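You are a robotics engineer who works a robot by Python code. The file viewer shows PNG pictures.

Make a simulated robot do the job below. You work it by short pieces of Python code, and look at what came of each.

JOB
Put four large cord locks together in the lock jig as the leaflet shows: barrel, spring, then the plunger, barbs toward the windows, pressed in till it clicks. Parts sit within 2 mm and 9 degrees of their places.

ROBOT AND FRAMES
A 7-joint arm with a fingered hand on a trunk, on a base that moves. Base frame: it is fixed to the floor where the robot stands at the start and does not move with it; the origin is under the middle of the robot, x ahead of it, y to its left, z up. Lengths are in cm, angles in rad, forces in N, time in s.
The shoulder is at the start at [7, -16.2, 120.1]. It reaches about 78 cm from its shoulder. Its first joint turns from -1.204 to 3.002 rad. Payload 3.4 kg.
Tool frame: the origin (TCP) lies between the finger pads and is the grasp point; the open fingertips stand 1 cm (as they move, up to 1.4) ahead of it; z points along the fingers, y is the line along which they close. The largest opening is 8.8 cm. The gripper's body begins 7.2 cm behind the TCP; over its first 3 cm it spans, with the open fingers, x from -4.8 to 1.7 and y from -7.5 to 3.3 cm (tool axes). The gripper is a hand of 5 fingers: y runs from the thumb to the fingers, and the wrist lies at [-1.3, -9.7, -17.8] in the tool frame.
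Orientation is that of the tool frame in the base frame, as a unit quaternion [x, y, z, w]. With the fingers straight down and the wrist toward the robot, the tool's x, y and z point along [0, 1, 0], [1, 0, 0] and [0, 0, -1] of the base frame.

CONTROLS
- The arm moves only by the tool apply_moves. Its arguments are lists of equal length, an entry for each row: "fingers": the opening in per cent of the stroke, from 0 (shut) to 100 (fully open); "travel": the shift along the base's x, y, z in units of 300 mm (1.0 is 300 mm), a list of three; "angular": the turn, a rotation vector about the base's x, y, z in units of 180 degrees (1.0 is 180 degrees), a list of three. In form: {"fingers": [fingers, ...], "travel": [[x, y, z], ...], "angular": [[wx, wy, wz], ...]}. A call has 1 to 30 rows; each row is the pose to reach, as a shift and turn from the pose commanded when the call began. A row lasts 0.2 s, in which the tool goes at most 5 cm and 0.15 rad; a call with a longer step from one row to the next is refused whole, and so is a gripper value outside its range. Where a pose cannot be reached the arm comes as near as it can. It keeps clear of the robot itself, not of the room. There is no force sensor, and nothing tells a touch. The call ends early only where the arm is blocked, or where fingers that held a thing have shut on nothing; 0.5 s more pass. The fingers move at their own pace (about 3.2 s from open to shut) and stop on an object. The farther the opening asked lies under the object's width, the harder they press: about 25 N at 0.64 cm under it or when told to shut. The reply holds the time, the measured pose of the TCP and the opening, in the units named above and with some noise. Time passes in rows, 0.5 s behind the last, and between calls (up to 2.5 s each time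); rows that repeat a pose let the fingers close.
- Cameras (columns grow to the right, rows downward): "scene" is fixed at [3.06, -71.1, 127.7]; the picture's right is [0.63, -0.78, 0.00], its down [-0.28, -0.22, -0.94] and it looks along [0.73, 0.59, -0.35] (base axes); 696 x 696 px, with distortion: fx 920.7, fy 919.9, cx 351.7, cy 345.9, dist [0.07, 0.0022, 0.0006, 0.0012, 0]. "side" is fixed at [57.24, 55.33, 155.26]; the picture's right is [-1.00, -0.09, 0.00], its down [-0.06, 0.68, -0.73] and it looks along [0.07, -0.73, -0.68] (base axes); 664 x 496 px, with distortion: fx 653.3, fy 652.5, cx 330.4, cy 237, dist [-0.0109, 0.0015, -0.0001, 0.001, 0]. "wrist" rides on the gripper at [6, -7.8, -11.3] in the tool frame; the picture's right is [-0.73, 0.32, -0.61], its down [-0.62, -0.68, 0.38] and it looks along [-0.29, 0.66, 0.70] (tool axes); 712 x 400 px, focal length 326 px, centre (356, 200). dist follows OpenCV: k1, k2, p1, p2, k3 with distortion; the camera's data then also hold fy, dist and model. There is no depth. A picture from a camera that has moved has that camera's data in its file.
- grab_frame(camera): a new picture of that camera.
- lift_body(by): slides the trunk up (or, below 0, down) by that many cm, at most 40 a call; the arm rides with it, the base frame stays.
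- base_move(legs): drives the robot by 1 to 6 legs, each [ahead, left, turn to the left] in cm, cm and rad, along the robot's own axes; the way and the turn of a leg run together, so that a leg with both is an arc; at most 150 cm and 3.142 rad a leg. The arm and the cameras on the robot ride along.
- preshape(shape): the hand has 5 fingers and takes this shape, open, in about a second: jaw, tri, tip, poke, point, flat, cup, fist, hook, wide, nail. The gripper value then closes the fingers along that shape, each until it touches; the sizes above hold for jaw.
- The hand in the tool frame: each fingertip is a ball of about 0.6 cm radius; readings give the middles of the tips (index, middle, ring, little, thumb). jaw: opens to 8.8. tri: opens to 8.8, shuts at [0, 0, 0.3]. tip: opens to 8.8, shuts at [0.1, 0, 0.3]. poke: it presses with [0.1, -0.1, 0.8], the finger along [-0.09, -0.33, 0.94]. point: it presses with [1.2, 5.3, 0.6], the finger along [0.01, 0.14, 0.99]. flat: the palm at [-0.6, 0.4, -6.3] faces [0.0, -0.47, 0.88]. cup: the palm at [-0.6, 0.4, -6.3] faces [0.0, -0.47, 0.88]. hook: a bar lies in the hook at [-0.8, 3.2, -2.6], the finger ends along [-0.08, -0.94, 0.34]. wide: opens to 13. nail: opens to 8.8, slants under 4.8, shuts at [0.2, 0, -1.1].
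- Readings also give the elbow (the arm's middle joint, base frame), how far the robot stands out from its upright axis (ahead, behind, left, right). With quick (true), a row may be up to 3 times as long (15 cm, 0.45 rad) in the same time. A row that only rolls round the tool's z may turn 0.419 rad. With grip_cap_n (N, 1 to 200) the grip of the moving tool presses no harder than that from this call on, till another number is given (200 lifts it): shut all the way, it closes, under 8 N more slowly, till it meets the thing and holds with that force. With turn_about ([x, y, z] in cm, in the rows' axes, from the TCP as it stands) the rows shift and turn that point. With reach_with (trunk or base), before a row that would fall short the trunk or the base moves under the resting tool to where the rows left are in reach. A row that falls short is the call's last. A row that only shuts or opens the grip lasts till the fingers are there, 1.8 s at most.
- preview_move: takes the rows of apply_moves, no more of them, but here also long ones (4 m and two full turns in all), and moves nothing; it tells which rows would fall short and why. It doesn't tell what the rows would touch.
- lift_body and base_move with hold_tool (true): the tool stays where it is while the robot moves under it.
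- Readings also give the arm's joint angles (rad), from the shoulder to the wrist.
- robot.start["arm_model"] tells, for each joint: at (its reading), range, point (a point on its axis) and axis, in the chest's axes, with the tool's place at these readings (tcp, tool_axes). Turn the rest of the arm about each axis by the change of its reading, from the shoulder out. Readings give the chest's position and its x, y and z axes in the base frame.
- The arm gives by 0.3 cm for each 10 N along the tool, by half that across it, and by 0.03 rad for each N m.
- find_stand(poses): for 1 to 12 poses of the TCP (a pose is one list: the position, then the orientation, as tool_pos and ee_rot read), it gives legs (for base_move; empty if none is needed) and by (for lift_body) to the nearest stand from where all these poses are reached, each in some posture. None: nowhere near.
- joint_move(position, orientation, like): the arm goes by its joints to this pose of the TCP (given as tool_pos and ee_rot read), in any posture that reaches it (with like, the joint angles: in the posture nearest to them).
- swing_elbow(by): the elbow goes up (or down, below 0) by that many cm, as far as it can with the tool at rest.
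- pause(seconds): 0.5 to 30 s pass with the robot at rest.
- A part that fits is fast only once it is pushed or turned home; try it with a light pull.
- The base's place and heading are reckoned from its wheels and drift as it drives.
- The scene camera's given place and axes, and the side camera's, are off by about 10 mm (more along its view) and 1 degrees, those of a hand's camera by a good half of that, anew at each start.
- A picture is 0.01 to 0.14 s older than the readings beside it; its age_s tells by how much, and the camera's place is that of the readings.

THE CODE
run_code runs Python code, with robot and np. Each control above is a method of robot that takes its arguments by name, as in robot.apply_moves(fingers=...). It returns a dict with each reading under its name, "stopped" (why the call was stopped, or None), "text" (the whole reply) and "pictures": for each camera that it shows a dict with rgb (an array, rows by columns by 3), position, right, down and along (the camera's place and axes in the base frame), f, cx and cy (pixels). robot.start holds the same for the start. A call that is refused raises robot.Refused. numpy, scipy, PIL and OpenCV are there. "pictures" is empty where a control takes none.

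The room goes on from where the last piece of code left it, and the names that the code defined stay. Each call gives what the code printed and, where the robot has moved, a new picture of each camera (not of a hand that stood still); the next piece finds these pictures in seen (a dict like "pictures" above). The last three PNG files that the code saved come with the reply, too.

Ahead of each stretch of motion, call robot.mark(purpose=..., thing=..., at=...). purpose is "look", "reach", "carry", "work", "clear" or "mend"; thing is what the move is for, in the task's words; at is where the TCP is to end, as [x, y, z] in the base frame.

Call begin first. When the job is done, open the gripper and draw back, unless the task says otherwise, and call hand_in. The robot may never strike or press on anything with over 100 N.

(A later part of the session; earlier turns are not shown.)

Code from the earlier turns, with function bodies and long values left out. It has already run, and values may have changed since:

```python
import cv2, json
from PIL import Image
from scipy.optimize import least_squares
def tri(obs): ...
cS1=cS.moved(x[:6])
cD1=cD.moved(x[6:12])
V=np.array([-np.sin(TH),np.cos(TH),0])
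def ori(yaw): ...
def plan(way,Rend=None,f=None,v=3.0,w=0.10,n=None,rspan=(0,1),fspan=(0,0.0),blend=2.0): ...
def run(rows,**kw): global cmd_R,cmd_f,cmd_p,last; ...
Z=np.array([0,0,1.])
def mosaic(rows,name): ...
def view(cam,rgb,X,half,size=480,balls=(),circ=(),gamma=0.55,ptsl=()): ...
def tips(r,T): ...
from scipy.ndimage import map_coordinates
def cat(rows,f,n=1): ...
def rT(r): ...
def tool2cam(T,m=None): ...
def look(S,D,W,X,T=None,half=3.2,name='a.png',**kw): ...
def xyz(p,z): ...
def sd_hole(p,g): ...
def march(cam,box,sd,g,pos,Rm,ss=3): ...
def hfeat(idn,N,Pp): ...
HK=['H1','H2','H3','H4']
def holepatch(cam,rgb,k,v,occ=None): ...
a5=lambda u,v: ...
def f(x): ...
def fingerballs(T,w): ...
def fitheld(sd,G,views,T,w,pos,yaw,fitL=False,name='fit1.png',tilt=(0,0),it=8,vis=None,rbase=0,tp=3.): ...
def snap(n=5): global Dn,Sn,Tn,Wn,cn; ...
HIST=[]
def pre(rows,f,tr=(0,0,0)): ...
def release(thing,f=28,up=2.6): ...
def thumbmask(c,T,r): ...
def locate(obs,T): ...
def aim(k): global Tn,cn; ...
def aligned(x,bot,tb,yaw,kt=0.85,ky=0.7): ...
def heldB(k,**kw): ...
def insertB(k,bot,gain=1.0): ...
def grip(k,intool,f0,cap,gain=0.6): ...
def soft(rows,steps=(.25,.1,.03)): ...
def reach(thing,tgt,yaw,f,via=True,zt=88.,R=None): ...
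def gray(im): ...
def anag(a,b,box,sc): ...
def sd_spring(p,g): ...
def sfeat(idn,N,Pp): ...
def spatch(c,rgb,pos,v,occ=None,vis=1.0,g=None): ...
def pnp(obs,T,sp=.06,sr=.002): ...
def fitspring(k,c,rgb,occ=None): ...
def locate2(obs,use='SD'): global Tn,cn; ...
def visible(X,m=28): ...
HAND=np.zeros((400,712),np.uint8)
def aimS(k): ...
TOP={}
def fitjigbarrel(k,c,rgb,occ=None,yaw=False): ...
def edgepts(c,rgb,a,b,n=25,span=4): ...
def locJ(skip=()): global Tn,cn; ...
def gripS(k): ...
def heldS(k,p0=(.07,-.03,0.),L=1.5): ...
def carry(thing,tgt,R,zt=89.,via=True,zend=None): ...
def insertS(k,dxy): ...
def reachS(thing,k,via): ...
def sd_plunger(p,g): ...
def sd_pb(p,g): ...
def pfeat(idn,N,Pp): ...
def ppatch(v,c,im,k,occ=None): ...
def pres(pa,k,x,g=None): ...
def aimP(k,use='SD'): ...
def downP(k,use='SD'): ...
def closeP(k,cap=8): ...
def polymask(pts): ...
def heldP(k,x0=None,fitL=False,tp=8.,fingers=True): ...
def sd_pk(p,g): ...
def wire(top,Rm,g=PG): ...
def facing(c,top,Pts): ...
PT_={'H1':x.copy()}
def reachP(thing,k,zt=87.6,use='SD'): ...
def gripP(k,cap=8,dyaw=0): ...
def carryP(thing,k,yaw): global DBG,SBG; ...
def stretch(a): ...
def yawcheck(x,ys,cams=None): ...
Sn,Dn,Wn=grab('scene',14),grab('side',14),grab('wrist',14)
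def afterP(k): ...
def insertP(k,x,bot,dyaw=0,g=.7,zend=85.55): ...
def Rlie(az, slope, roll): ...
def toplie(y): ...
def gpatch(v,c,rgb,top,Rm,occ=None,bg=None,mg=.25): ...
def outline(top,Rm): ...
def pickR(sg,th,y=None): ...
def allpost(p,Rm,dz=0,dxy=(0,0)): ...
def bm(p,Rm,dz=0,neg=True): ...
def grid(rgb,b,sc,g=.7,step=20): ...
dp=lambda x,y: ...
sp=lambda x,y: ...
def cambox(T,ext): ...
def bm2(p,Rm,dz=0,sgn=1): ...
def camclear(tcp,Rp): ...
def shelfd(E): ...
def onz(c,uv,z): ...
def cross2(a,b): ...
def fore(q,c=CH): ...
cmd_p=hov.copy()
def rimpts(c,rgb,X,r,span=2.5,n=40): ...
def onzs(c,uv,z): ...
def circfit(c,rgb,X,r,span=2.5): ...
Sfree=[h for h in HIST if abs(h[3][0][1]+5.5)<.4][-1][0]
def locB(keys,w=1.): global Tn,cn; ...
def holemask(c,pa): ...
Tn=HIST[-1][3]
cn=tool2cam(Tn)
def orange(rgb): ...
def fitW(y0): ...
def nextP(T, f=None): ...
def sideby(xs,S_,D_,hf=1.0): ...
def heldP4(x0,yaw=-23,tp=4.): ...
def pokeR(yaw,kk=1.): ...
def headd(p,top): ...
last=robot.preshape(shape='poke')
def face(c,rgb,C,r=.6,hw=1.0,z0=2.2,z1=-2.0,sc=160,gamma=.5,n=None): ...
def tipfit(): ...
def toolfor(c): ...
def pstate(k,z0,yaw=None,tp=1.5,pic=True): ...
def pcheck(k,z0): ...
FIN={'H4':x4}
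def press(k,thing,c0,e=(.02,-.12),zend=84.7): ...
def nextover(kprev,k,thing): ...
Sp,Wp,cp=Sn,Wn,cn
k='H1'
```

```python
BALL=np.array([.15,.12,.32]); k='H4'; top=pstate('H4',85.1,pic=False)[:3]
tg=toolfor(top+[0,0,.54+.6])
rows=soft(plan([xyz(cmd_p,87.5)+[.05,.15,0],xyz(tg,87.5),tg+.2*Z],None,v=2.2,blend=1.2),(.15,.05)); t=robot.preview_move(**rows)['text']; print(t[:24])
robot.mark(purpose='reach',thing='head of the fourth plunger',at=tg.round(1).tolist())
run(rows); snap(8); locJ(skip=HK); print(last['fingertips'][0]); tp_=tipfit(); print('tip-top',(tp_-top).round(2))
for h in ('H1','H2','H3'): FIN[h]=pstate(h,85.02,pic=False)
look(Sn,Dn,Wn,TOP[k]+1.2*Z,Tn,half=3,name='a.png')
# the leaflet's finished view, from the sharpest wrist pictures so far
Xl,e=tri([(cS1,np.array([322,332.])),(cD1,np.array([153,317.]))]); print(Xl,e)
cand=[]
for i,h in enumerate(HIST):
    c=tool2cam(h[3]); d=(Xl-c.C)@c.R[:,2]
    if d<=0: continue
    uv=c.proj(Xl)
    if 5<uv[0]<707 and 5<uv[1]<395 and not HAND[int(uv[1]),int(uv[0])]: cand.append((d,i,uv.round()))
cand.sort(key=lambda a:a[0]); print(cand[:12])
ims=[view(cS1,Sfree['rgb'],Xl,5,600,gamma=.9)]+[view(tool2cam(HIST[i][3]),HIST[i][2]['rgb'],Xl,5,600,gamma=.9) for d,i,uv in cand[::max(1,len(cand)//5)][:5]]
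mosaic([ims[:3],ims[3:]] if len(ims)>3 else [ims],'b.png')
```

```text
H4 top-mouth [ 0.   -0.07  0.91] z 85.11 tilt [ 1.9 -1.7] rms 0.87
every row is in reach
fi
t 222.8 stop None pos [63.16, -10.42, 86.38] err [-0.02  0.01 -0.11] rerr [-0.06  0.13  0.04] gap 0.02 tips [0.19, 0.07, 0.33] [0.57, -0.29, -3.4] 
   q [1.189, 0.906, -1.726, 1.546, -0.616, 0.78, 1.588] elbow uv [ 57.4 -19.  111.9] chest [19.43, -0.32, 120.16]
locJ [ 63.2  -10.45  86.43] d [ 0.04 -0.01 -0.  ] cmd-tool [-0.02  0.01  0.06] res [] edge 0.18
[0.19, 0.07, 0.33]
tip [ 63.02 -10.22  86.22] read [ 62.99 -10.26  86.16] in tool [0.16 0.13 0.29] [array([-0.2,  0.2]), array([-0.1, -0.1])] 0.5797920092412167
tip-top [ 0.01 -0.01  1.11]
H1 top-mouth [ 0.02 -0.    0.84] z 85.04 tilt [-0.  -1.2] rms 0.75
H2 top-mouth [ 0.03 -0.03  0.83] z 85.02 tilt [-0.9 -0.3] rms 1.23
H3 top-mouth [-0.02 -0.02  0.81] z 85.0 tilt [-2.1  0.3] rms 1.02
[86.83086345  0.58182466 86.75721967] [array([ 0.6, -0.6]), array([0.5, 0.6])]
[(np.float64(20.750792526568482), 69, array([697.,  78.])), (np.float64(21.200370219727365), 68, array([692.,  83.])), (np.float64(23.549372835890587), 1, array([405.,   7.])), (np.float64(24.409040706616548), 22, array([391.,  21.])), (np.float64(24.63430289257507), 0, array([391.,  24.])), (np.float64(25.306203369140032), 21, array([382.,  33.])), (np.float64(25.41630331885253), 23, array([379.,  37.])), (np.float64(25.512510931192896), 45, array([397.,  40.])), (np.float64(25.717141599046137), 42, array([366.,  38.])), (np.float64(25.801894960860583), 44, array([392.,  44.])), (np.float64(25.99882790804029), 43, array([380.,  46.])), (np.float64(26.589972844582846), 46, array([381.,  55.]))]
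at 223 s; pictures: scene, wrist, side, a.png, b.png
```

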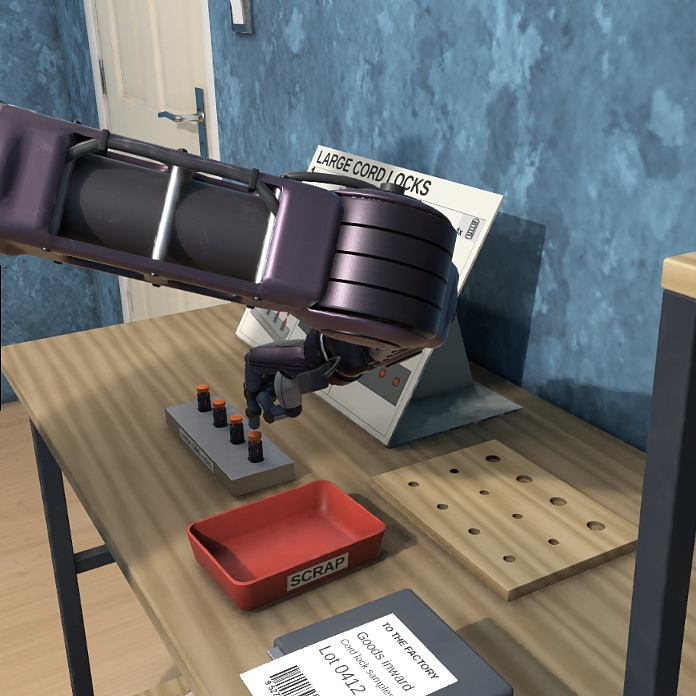

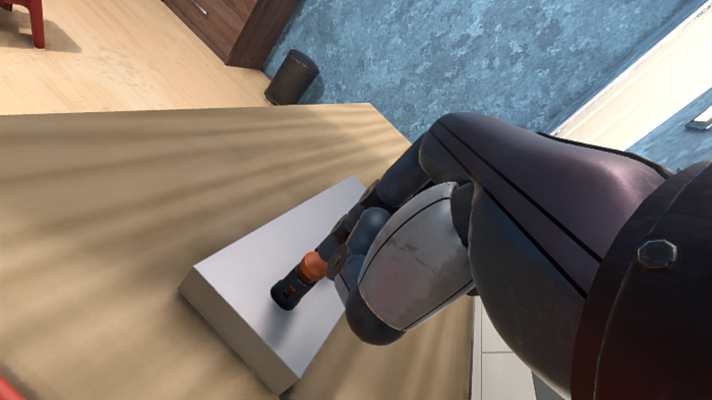

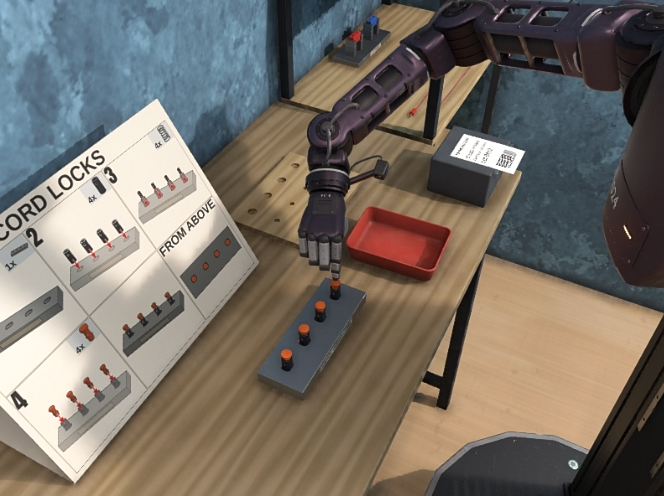

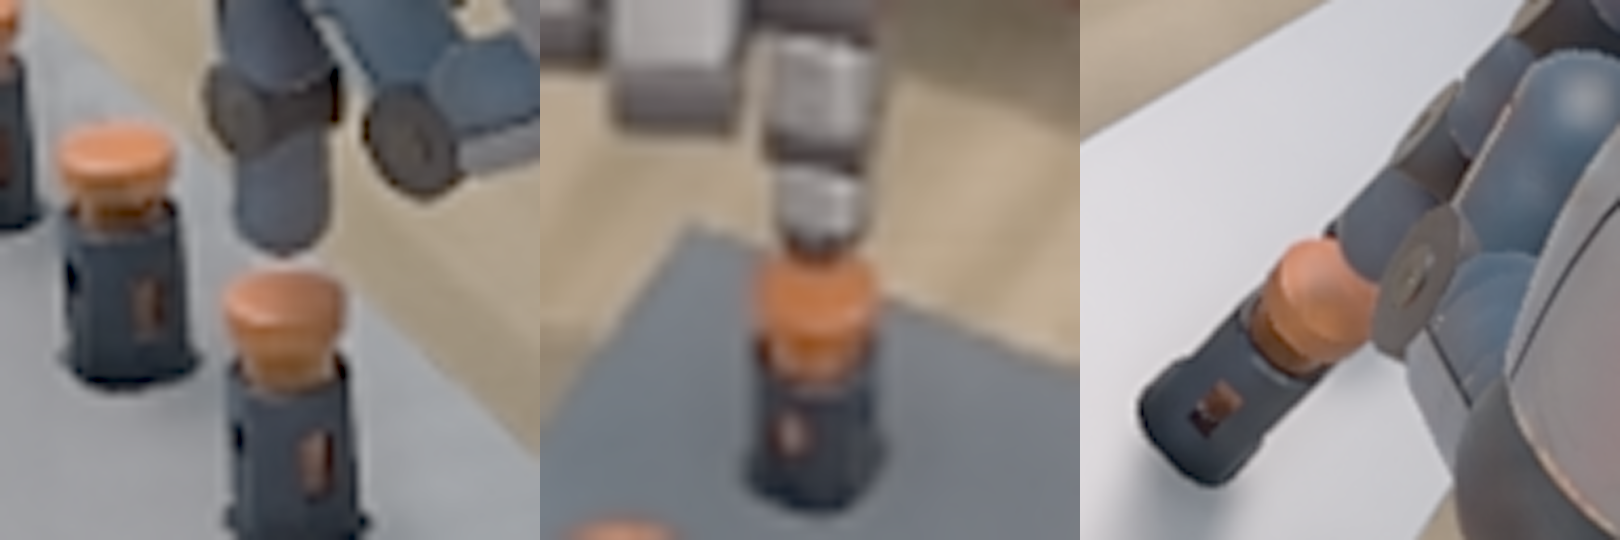

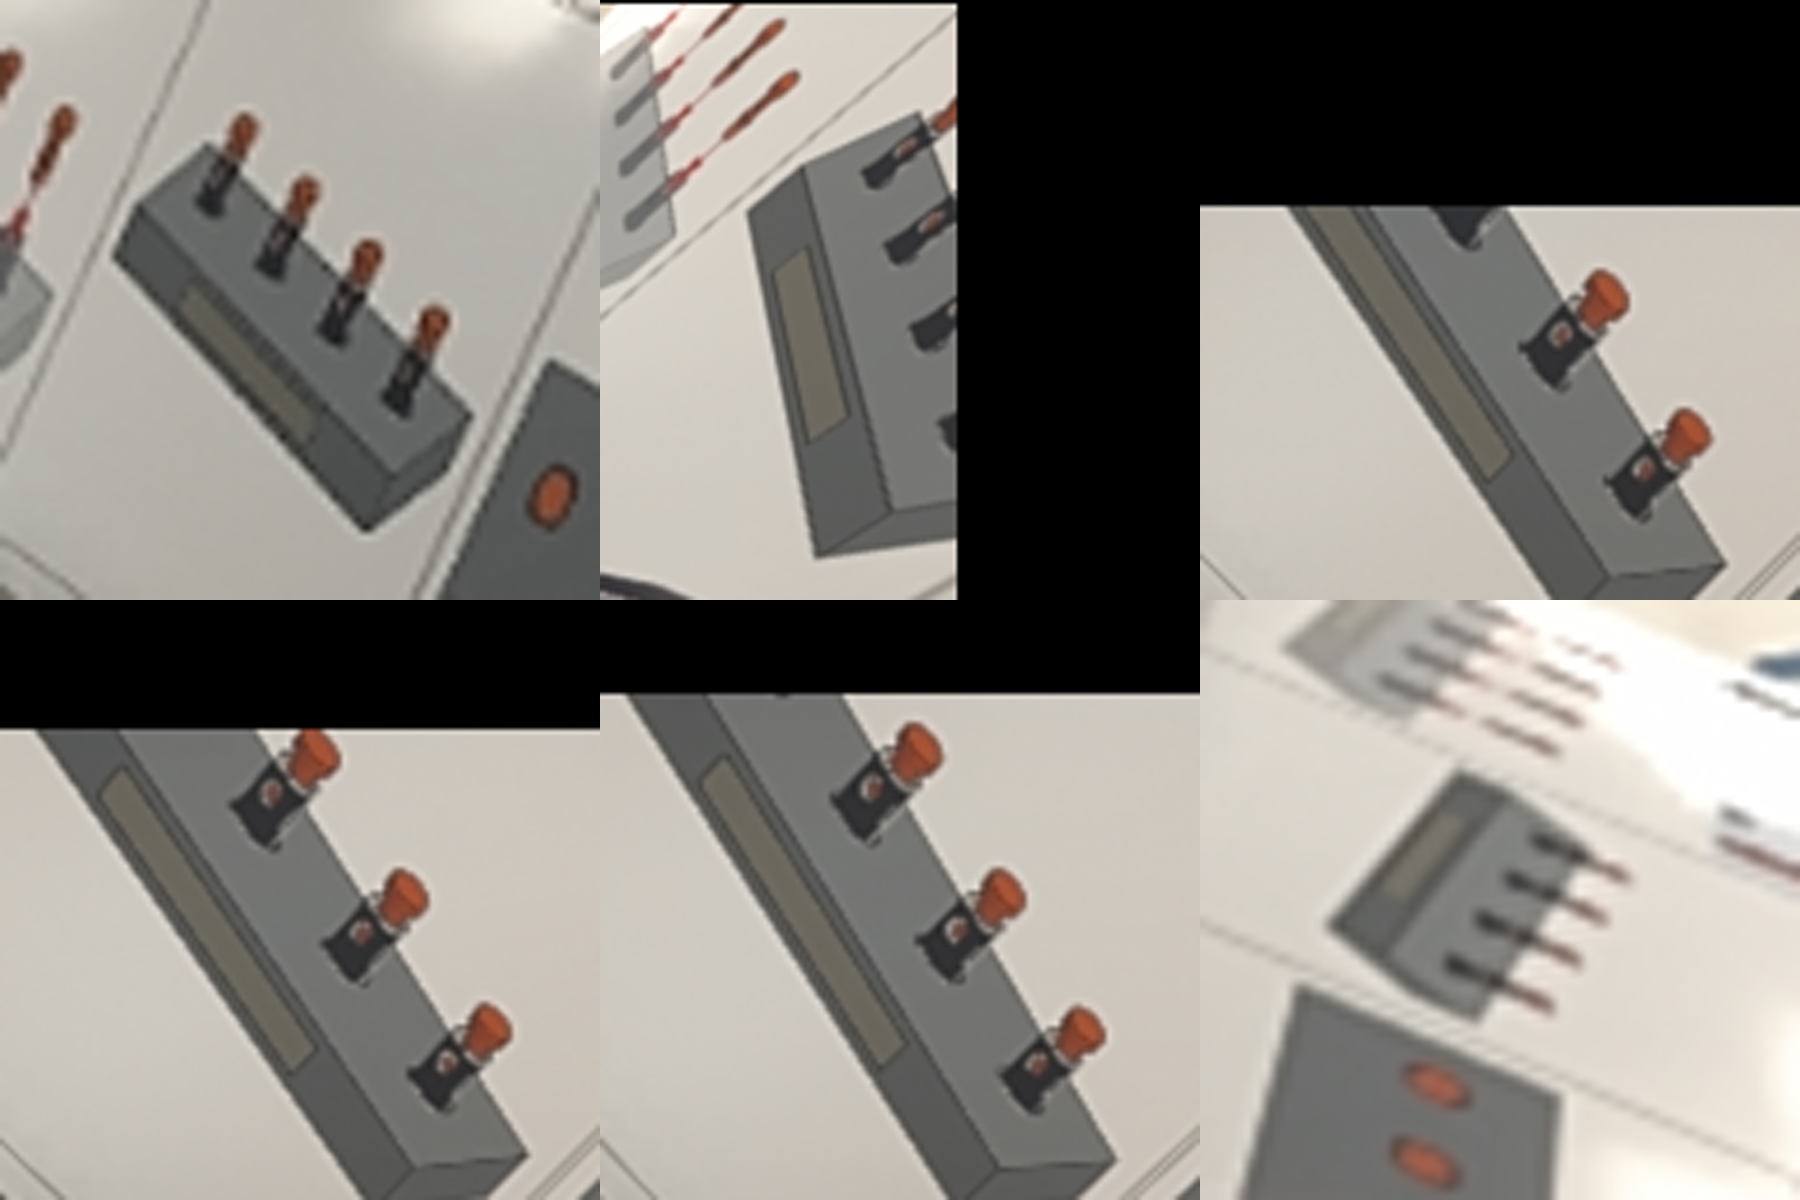

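```python
k='H4'; c0=np.array([63.0,-10.22,85.65]); c2=xyz(TOP[k]+[0,-.12,0],84.5)
rows=plan([toolfor(c0),toolfor(c2)],None,v=.36,blend=.15); t=robot.preview_move(**rows)['text']; print(t[:24])
robot.mark(purpose='work',thing='fourth plunger, pressed in till it clicks',at=toolfor(xyz(c2,85.55)).round(1).tolist())
run(rows); x=pcheck(k,85.02); print('a.png b.png fit1.png')
```

```text
every row is in reach
fi
t 224.7 stop None pos [63.09, -10.4, 85.73] err [-0.09  0.08  0.99] rerr [ 0.53 -0.14  0.2 ] gap 0.02 tips [0.2, 0.19, 0.25] [0.57, -0.29, -3.4] 
   q [1.157, 0.892, -1.71, 1.511, -0.6, 0.791, 1.55] elbow uv [ 57.1 -18.7 111.1] chest [19.29, -0.26, 120.12]
locJ [ 63.16 -10.4   85.71] d [ 0.05  0.01 -0.01] cmd-tool [ 0.02 -0.09 -0.96] res [] edge 0.29
ball [-0.02 -0.03  1.27] [0.2, 0.19, 0.25]
H4 top-mouth [0.04 0.11 0.8 ] z 84.99 tilt [-0.7 -3.3] rms 1.05
a.png b.png fit1.png
at 225 s; pictures: scene, wrist, side, a.png, b.png, fit1.png
```

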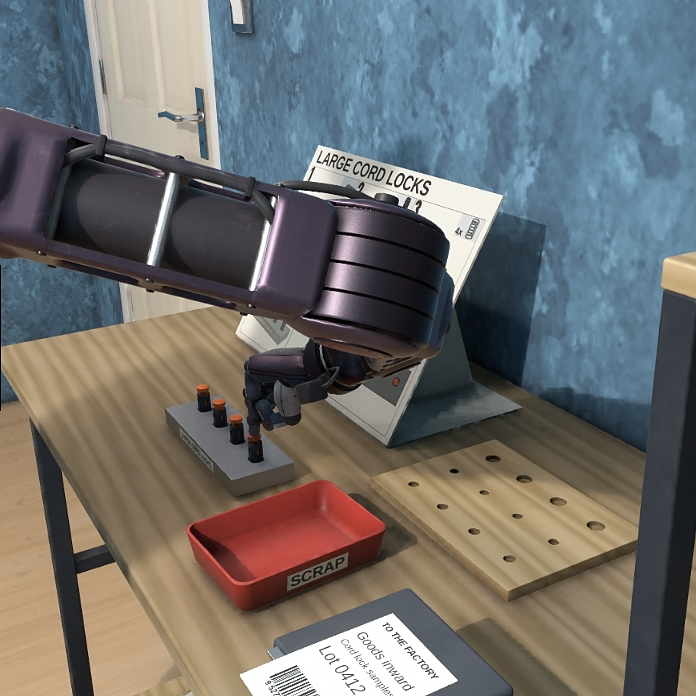

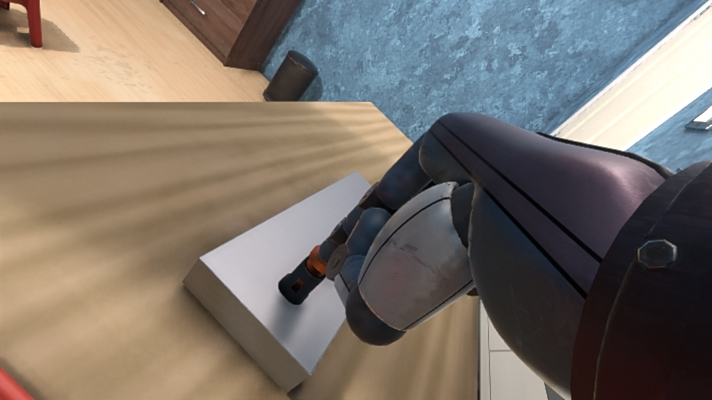

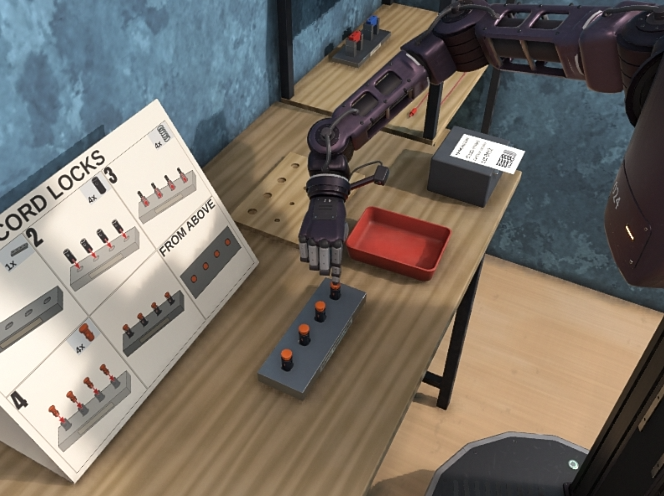

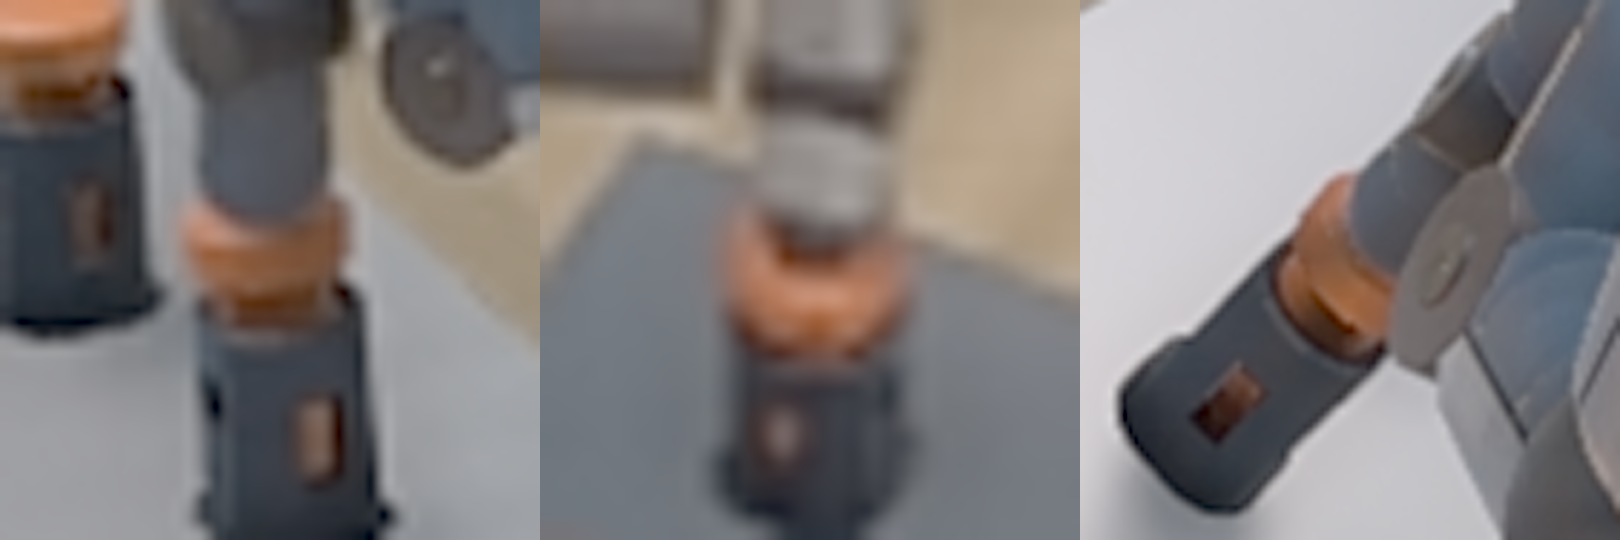

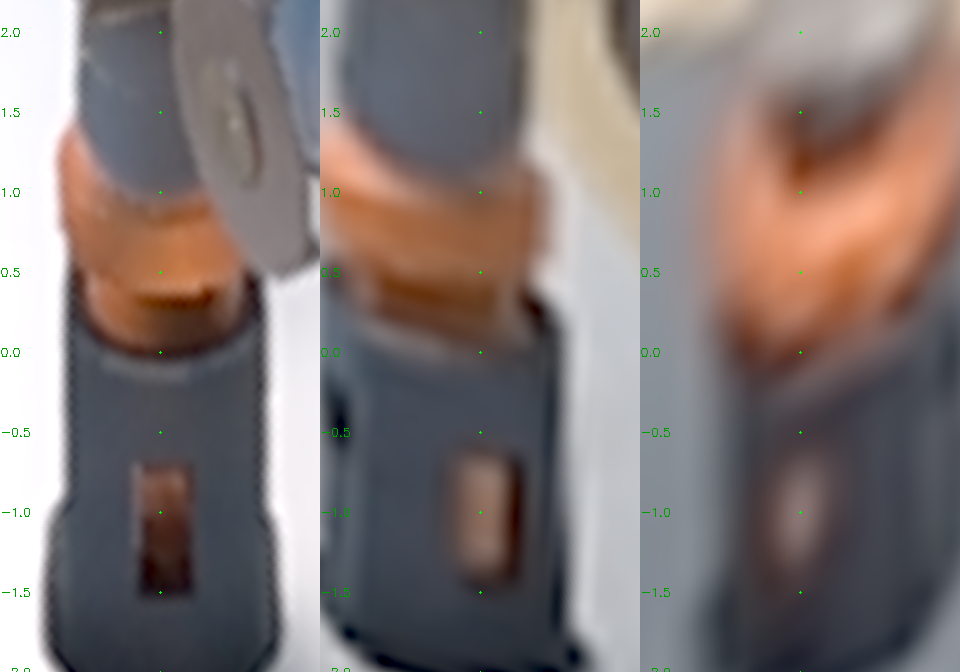

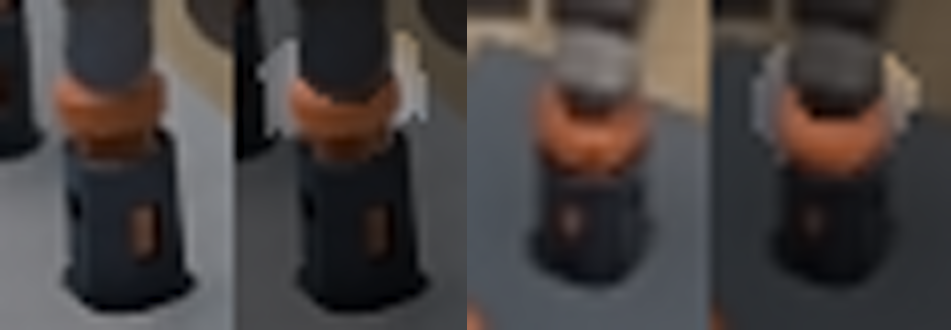

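```python
TR=tri([(cS1,np.array([502.5,195.])),(cD1,np.array([158.5,99.]))])[0]; BR=tri([(cS1,np.array([389,446.])),(cD1,np.array([258,264.]))])[0]; BL=tri([(cS1,np.array([236,334.])),(cD1,np.array([75,482.]))])[0]
e1=(BR-BL)/np.linalg.norm(BR-BL); e2=TR-BR; e2-=e1*(e2@e1); e2/=np.linalg.norm(e2)
def leaf(c,rgb,cen,hw,hh,sc):
    a=np.arange(-hw,hw,1/sc); b=np.arange(hh,-hh,-1/sc); G=cen+a[None,:,None]*e1+b[:,None,None]*e2; uv=c.proj(G.reshape(-1,3)).reshape(len(b),len(a),2).astype(np.float32)
    return np.clip(cv2.remap(np.asarray(rgb,np.float32),uv[...,0],uv[...,1],cv2.INTER_CUBIC)*1.2,0,255).astype(np.uint8)
nrm=np.cross(e1,e2); Xc=Xl-nrm*((Xl-BR)@nrm)
ids=[i for d,i,uv in cand if d<30 and 20<uv[1] and uv[0]<500]; print(ids)
L0=[leaf(tool2cam(HIST[i][3]),HIST[i][2]['rgb'],Xc+1.8*e1+.3*e2,3.2,3.2,170).astype(np.float32) for i in ids]
ref=L0[ids.index(46)] if 46 in ids else L0[0]; acc=[]; g0=cv2.GaussianBlur(ref.mean(-1),(0,0),3)
for a in L0:
    try:
        m=((a.sum(-1)>5)).astype(np.uint8); m=cv2.erode(m,np.ones((61,61),np.uint8)); m[:,:300]=0
        cc,Wm=cv2.findTransformECC(g0,cv2.GaussianBlur(a.mean(-1),(0,0),3),np.eye(2,3,dtype=np.float32),cv2.MOTION_AFFINE,(3,60,1e-5),m)
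        b=cv2.warpAffine(a,Wm,a.shape[1::-1],flags=cv2.INTER_LINEAR|cv2.WARP_INVERSE_MAP); b[cv2.dilate((b.sum(-1)<5).astype(np.uint8),np.ones((41,41),np.uint8))>0]=np.nan
        if cc>.97: acc.append(b)
    except Exception as e: pass
print(len(acc)); A_=np.nan_to_num(np.nanmean(acc,0)); A_=np.clip(A_+1.2*(A_-cv2.GaussianBlur(A_,(0,0),9)),0,255).astype(np.uint8)
Image.fromarray(A_).save('a.png')
```

```text
[22, 0, 21, 23, 45, 42, 44, 43, 46]
9
at 225 s; pictures: a.png
```

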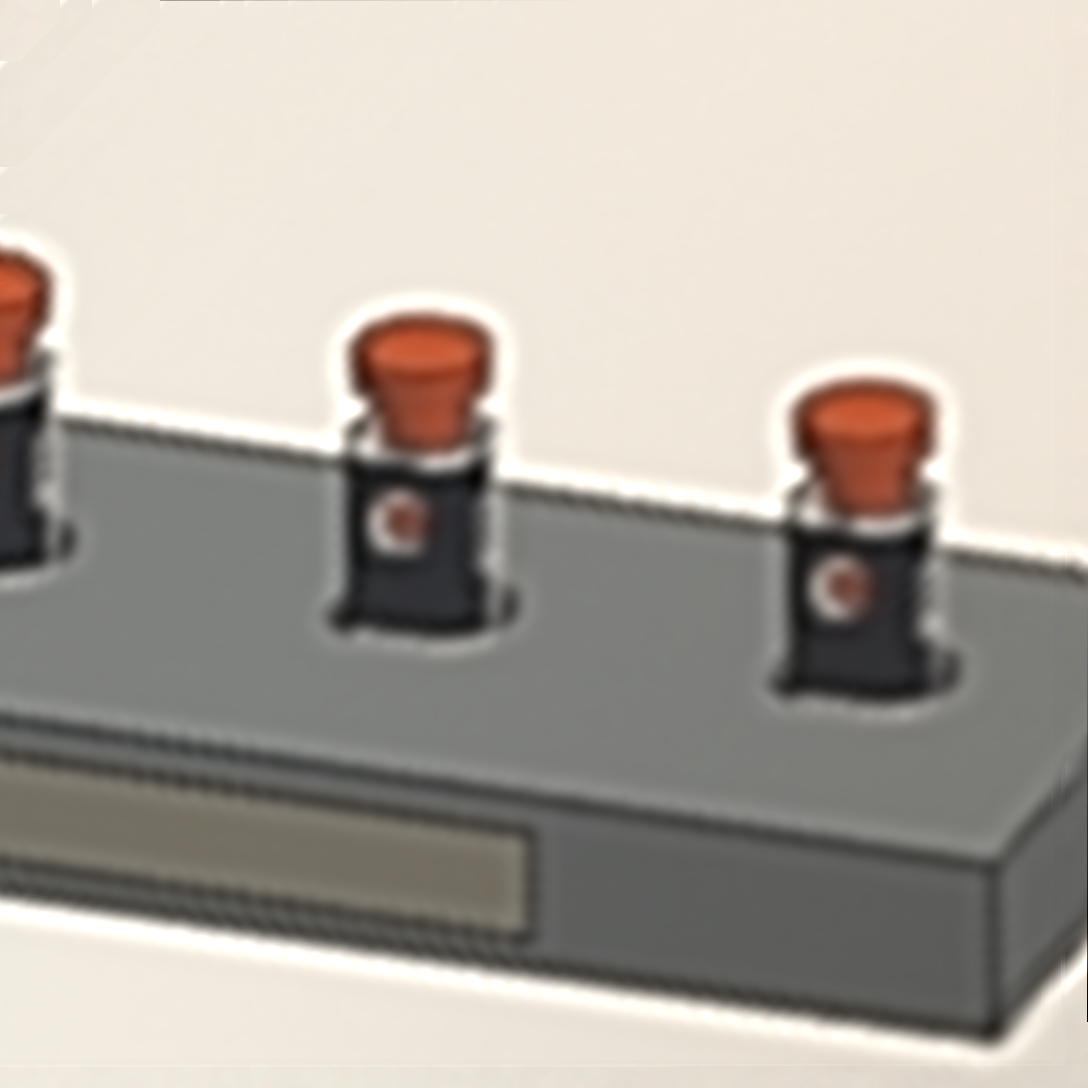

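```python
RV=ori(90); tg=xyz(TOP['H4'],87.1)
rows=plan([xyz(cmd_p,86.3)+[0,.08,0],tg],RV,v=.7,w=.13,rspan=(.5,1),blend=.4); t=robot.preview_move(**rows)['text']; print(len(rows['fingers']),t[:24])
robot.mark(purpose='reach',thing='head of the fourth plunger, for a light pull',at=xyz(TOP['H4'],85.05).round(1).tolist())
run(rows); last=robot.preshape(shape='tip'); cmd_f=100.; print(last['fingertips'],last['finger_gap'])
snap(8); locJ(skip=HK); BALL=np.array([0,0,-30.])
for h in HK: FIN[h]=pstate(h,85.02,pic=False)
look(Sn,Dn,Wn,TOP['H4']+1.2*Z,Tn,half=5,name='a.png')
```

```text
8 every row is in reach
fi
t 227.2 stop None pos [62.96, -10.2, 87.13] err [-0.05 -0.06  0.03] rerr [ 0.23 -0.   -0.11] gap 0.02 tips [0.16, -0.21, 0.17] [0.57, -0.29, -3.4] 
   q [1.536, 0.824, -2.07, 1.765, -1.073, 0.595, 2.108] elbow uv [ 59.5 -16.3 117.7] chest [19.52, -0.26, 120.11]
[[-0.01, 4.48, 0.31], [-0.8, -0.34, -3.93], [-2.06, -0.64, -4.63], [-3.12, -0.73, -5.15], [-0.04, -4.8, 0.23]] 7.84
locJ [ 63.   -10.23  87.15] d [ 0.05 -0.02 -0.  ] cmd-tool [ 0.01  0.1  -0.05] res [] edge 0.31
H1 top-mouth [ 0.03 -0.    0.88] z 85.07 tilt [-1.   1.4] rms 0.72
H2 top-mouth [-0.05  0.14  1.06] z 85.25 tilt [ -2.8 -11.4] rms 2.03
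H3 top-mouth [-0.03 -0.02  0.82] z 85.0 tilt [-2.3  0.2] rms 1.04
H4 top-mouth [-0.06 -0.1   0.89] z 85.08 tilt [ 0.4 -3.1] rms 1.22
at 228 s; pictures: scene, wrist, side, a.png
```

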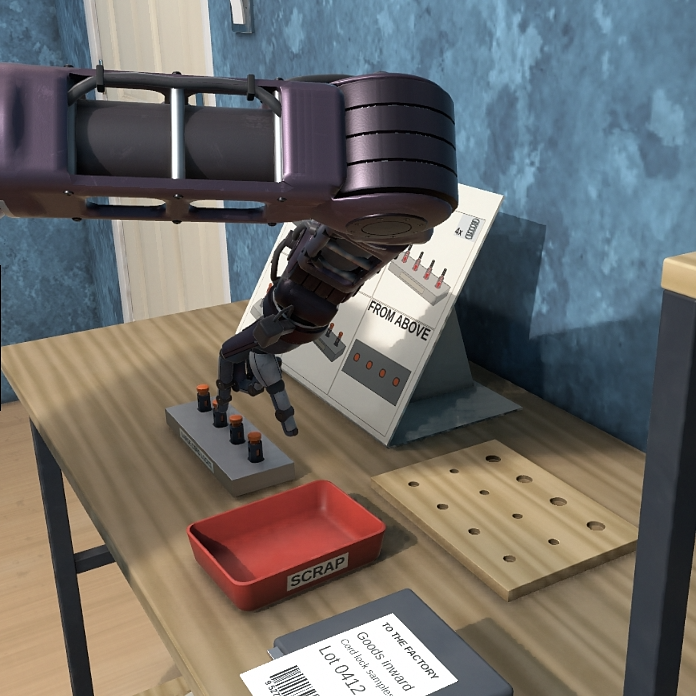

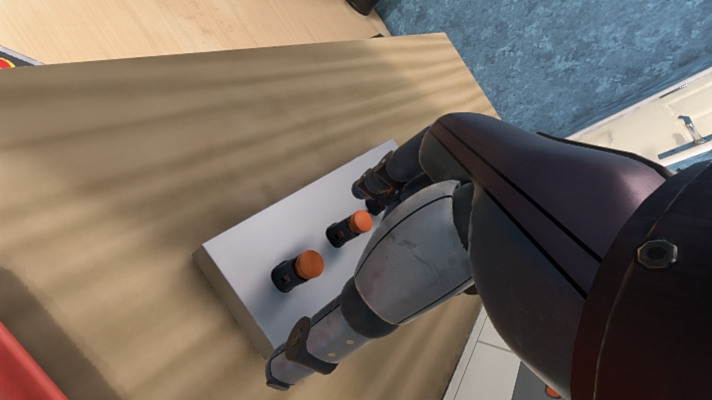

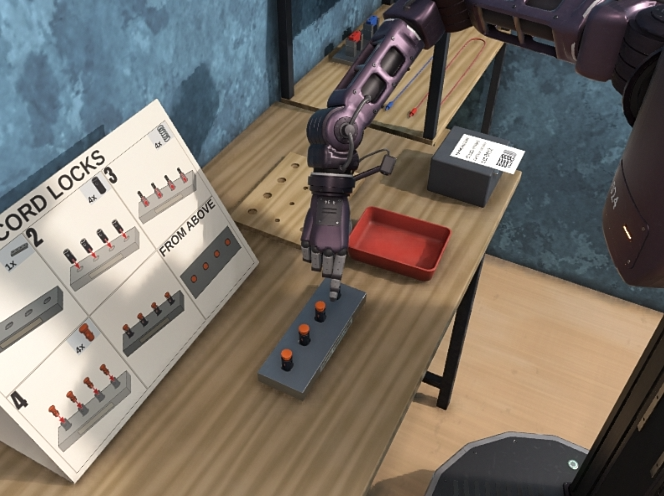

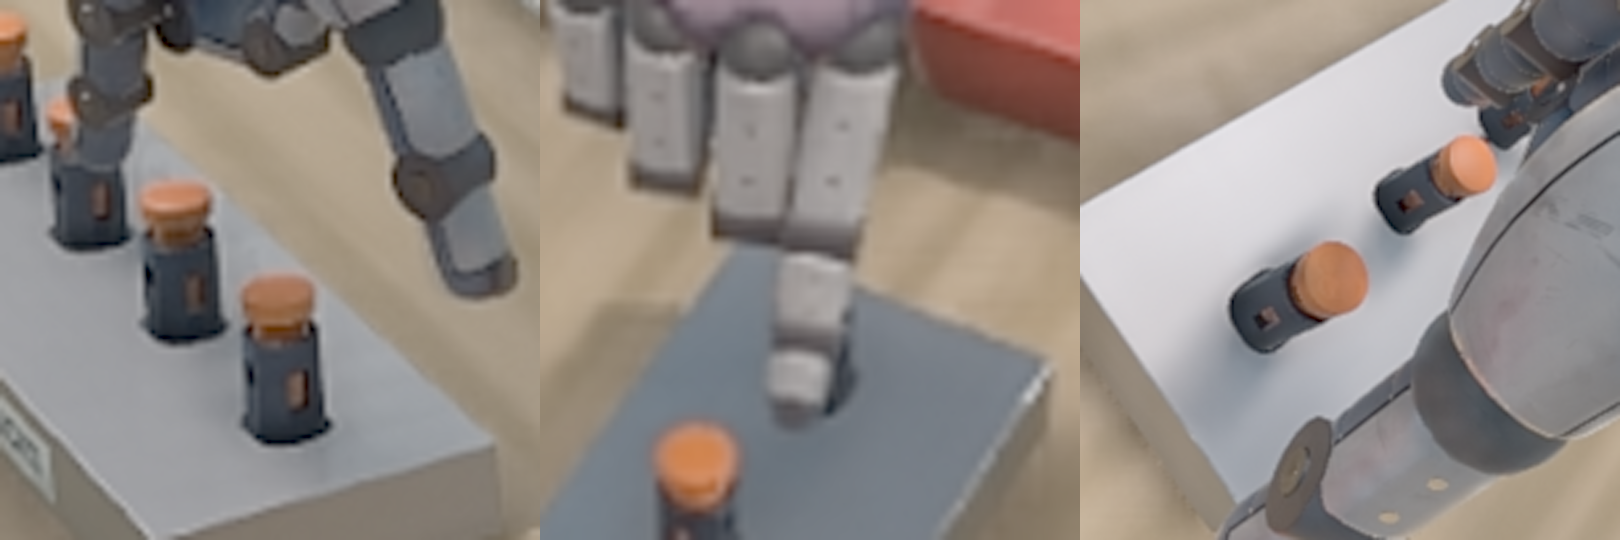

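```python
k='H4'; ZG=85.02
def gpose(k): return xyz(TOP[k],ZG)-RV.apply([.03,-.04,0])
tg=gpose(k)+[0,0,.12]
rows=plan([tg],None,27,n=11); t=robot.preview_move(**rows)['text']; print(t[:24])
run(rows,grip_cap_n=8); snap(6); locJ(skip=HK)
def tipsrel(k): print('tips rel mouth',[(t-TOP[k]).round(2) for t in tips(last,Tn)])
tipsrel(k); look(Sn,Dn,Wn,TOP[k]+.4*Z,Tn,half=2.8,name='a.png',balls=list(zip(tips(last,Tn),[.56,.58])),circ=[(TOP[k]+.8*Z,.69)])
```

```text
every row is in reach
fi
t 231.7 stop None pos [63.0, -9.95, 85.22] err [-0.04  0.15  0.08] rerr [ 0.34 -0.    0.  ] gap 2.2 tips [-0.03, 1.64, 0.35] [0.07, -1.9, 0.35] 
   q [1.484, 0.801, -2.063, 1.723, -1.07, 0.574, 2.072] elbow uv [ 59.3 -15.8 116.9] chest [19.53, -0.29, 120.11]
locJ [ 63.06 -10.05  85.21] d [ 0.07 -0.07 -0.02] cmd-tool [-0.02 -0.04 -0.07] res [] edge 0.31
tips rel mouth [array([0.08, 1.72, 0.67]), array([-0.01, -1.82,  0.66])]
at 232 s; pictures: scene, wrist, side, a.png
```

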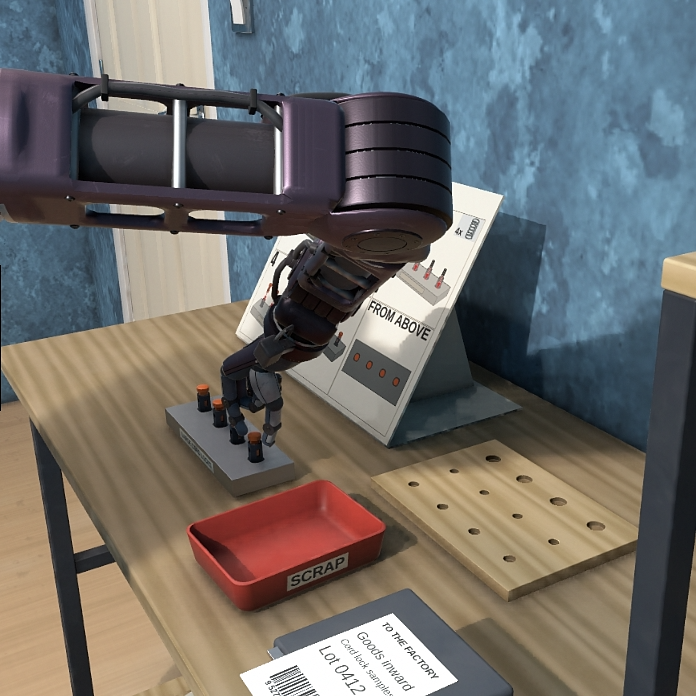

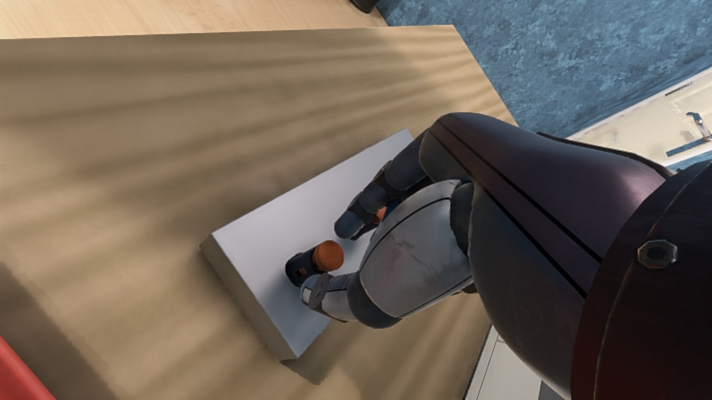

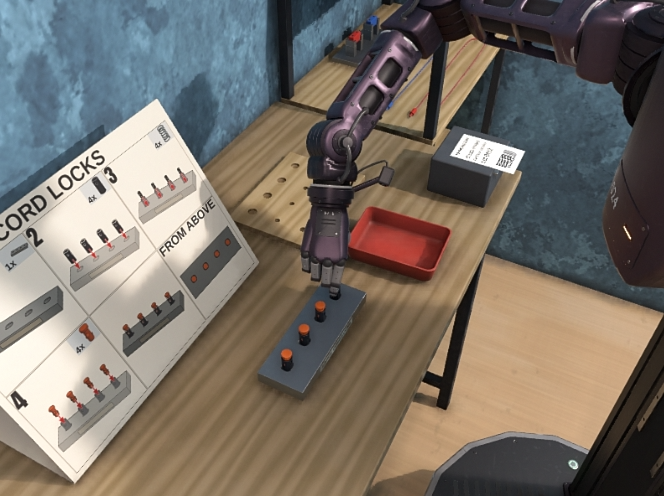

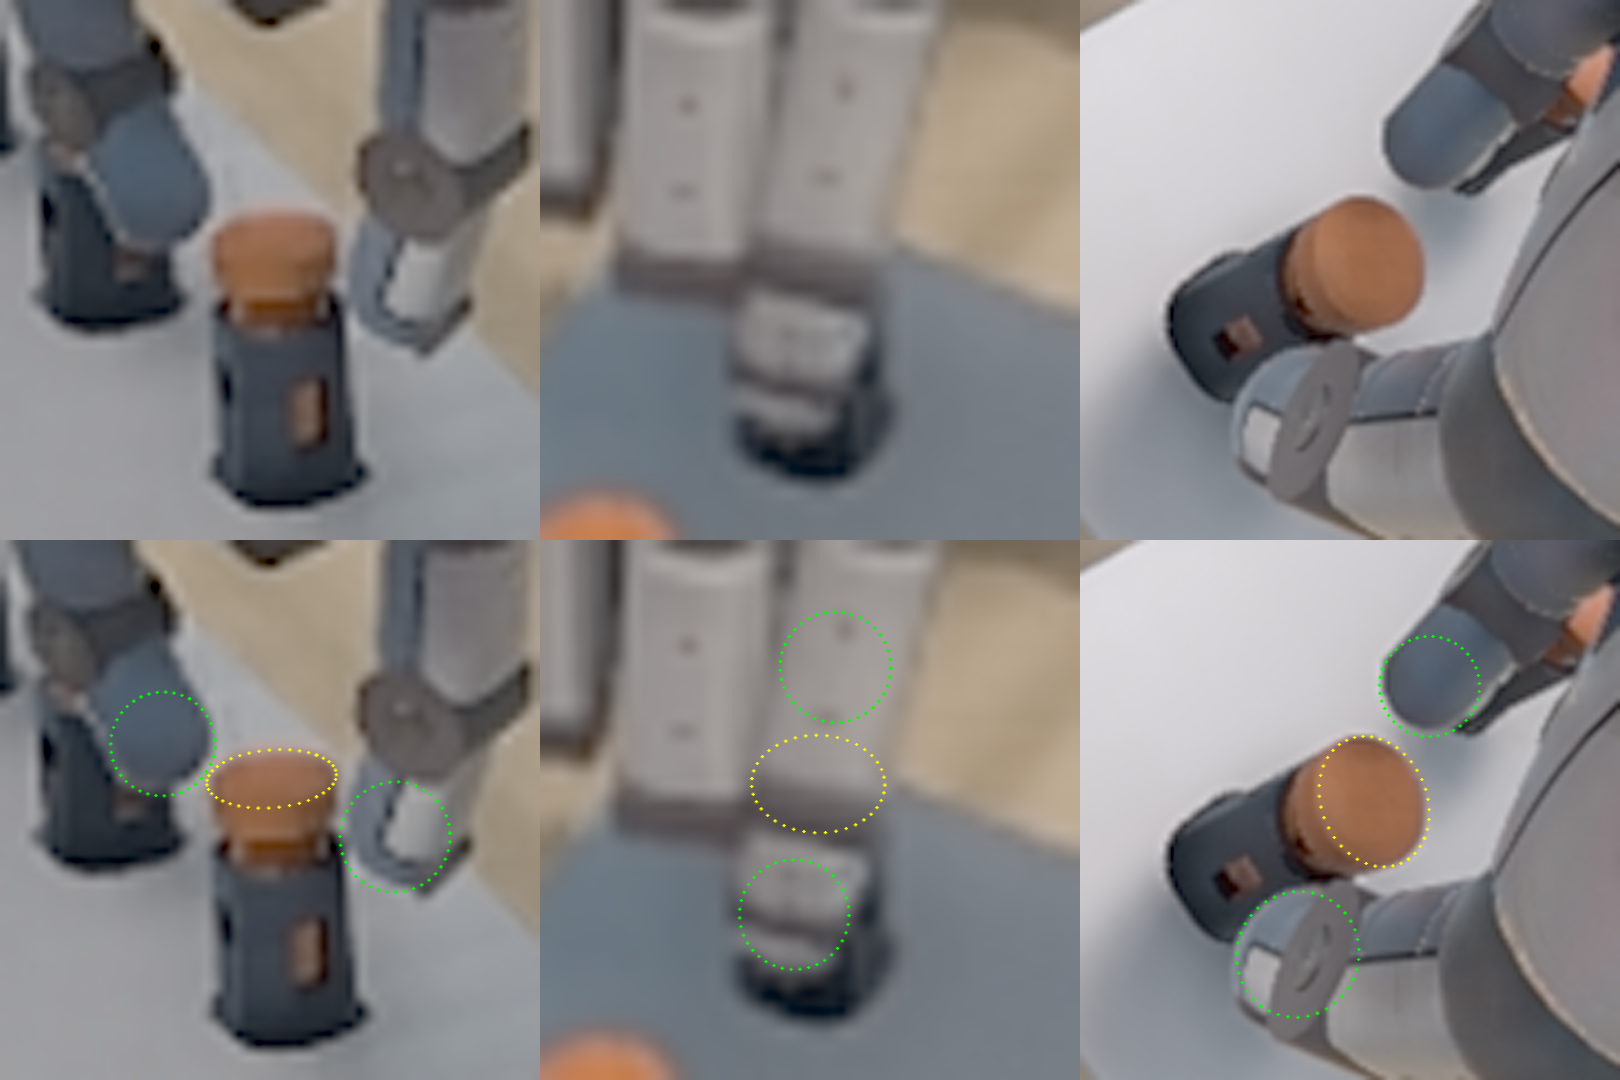

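```python
def zshift(A,B,c,C,r,a0,a1,z0,z1,n=None):
    n=-V if n is None else n; e1=np.cross(Z,n); a=np.arange(a0,a1,.03); z=np.arange(z0,z1,.03); G=(C+n*r+a[None,:,None]*e1+z[:,None,None]*Z).reshape(-1,3)
    def smp(I,d): uv=c.proj(G+d); return np.concatenate([map_coordinates(np.sqrt(cv2.GaussianBlur(np.asarray(I['rgb'][...,j],np.float32),(0,0),.6)),uv[:,::-1].T,order=1) for j in (0,1,2)])
    ref=smp(A,0); o=least_squares(lambda d:smp(B,e1*d[0]+Z*d[1])*d[2]+d[3]-ref,[0,.03,1,0],diff_step=None,x_scale=[.03,.03,.1,.5],jac=lambda d:np.stack([(smp(B,e1*(d[0]+.03)+Z*d[1])-smp(B,e1*(d[0]-.03)+Z*d[1]))*d[2]/.06,(smp(B,e1*d[0]+Z*(d[1]+.03))-smp(B,e1*d[0]+Z*(d[1]-.03)))*d[2]/.06,smp(B,e1*d[0]+Z*d[1]),ref*0+1],1))
    return o.x[:2].round(3)
def cmpS(k,A,B):
    d=(cS1.C-TOP[k])*[1,1,0]; d/=np.linalg.norm(d)
    print(k,'(side, up): window',zshift(A,B,cS1,TOP[k],.66,-.33,.33,-1.65,-.4),'cord hole',zshift(A,B,cS1,TOP[k],.3,-.62,-.25,-1.2,-.3,n=d),'head',zshift(A,B,cS1,TOP[k],0,-.3,.1,.8,1.45,n=d))
def pull(k,thing,dp_):
    global SO_,SA_,WA_,cA_,TA_
    SO_=Sn
    run(cat(plan([cmd_p+dp_],None,20,n=2),0),grip_cap_n=6); snap(6); locJ(skip=HK); SA_,WA_,cA_,TA_=Sn,Wn,cn,Tn; tipsrel(k); cmpS(k,SO_,SA_)
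    robot.mark(purpose='work',thing=thing+', light pull to check that it holds',at=(cmd_p+.2*Z).round(1).tolist())
    run(plan([cmd_p+[0,.03,.2]],n=2)); snap(6); locJ(skip=HK); print('tool rose',(Tn[0]-TA_[0]).round(2)); cmpS(k,SA_,Sn); cmpS(k,SO_,Sn)
    mosaic([[face(cS1,s_['rgb'],TOP[k],.62,gamma=.6,hw=1.3,z0=1.8,z1=-2.4) for s_ in (SO_,SA_,Sn)]],'b.png')
    mosaic([[grid(w_['rgb'],[275,215,365,305],7,step=10) for w_ in (WA_,Wn)]],'a.png')
pull('H4','fourth plunger',np.array([-.04,-.04,-.14])); print('a.png b.png')
```

```text
t 233.5 stop None pos [62.86, -10.09, 85.07] err [-0.14  0.05  0.07] rerr [ 0.34 -0.    0.  ] gap 1.13 tips [-0.04, 1.17, 0.32] [0.0, -1.07, 0.23] 
   q [1.48, 0.805, -2.063, 1.721, -1.07, 0.574, 2.066] elbow uv [ 59.6 -15.7 116.8] chest [19.53, -0.29, 120.11]
locJ [ 63.02 -10.16  85.06] d [ 0.09 -0.03 -0.01] cmd-tool [-0.02  0.03 -0.06] res [] edge 0.27
tips rel mouth [array([0.05, 1.14, 0.55]), array([ 0.01, -1.1 ,  0.63])]
H4 (side, up): window [0.046 0.034] cord hole [0.002 0.08 ] head [0.133 0.034]
t 234.4 stop None pos [62.9, -10.13, 85.12] err [-0.1  -0.02 -0.08] rerr [ 0.34 -0.    0.  ] gap 0.96 tips [-0.04, 1.17, 0.32] [0.0, -1.14, 0.32] 
   q [1.482, 0.805, -2.065, 1.726, -1.072, 0.572, 2.072] elbow uv [ 59.8 -15.8 116.7] chest [19.53, -0.3, 120.11]
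locJ [ 62.99 -10.12  85.14] d [ 0.06 -0.04 -0.01] cmd-tool [0.01 0.01 0.06] res [] edge 0.28
tool rose [-0.03  0.04  0.08]
H4 (side, up): window [-0.026  0.052] cord hole [-0.024  0.059] head [-0.041  0.027]
H4 (side, up): window [0.015 0.083] cord hole [-0.026  0.15 ] head [0.08  0.072]
a.png b.png
at 234 s; pictures: scene, wrist, side, b.png, a.png
```

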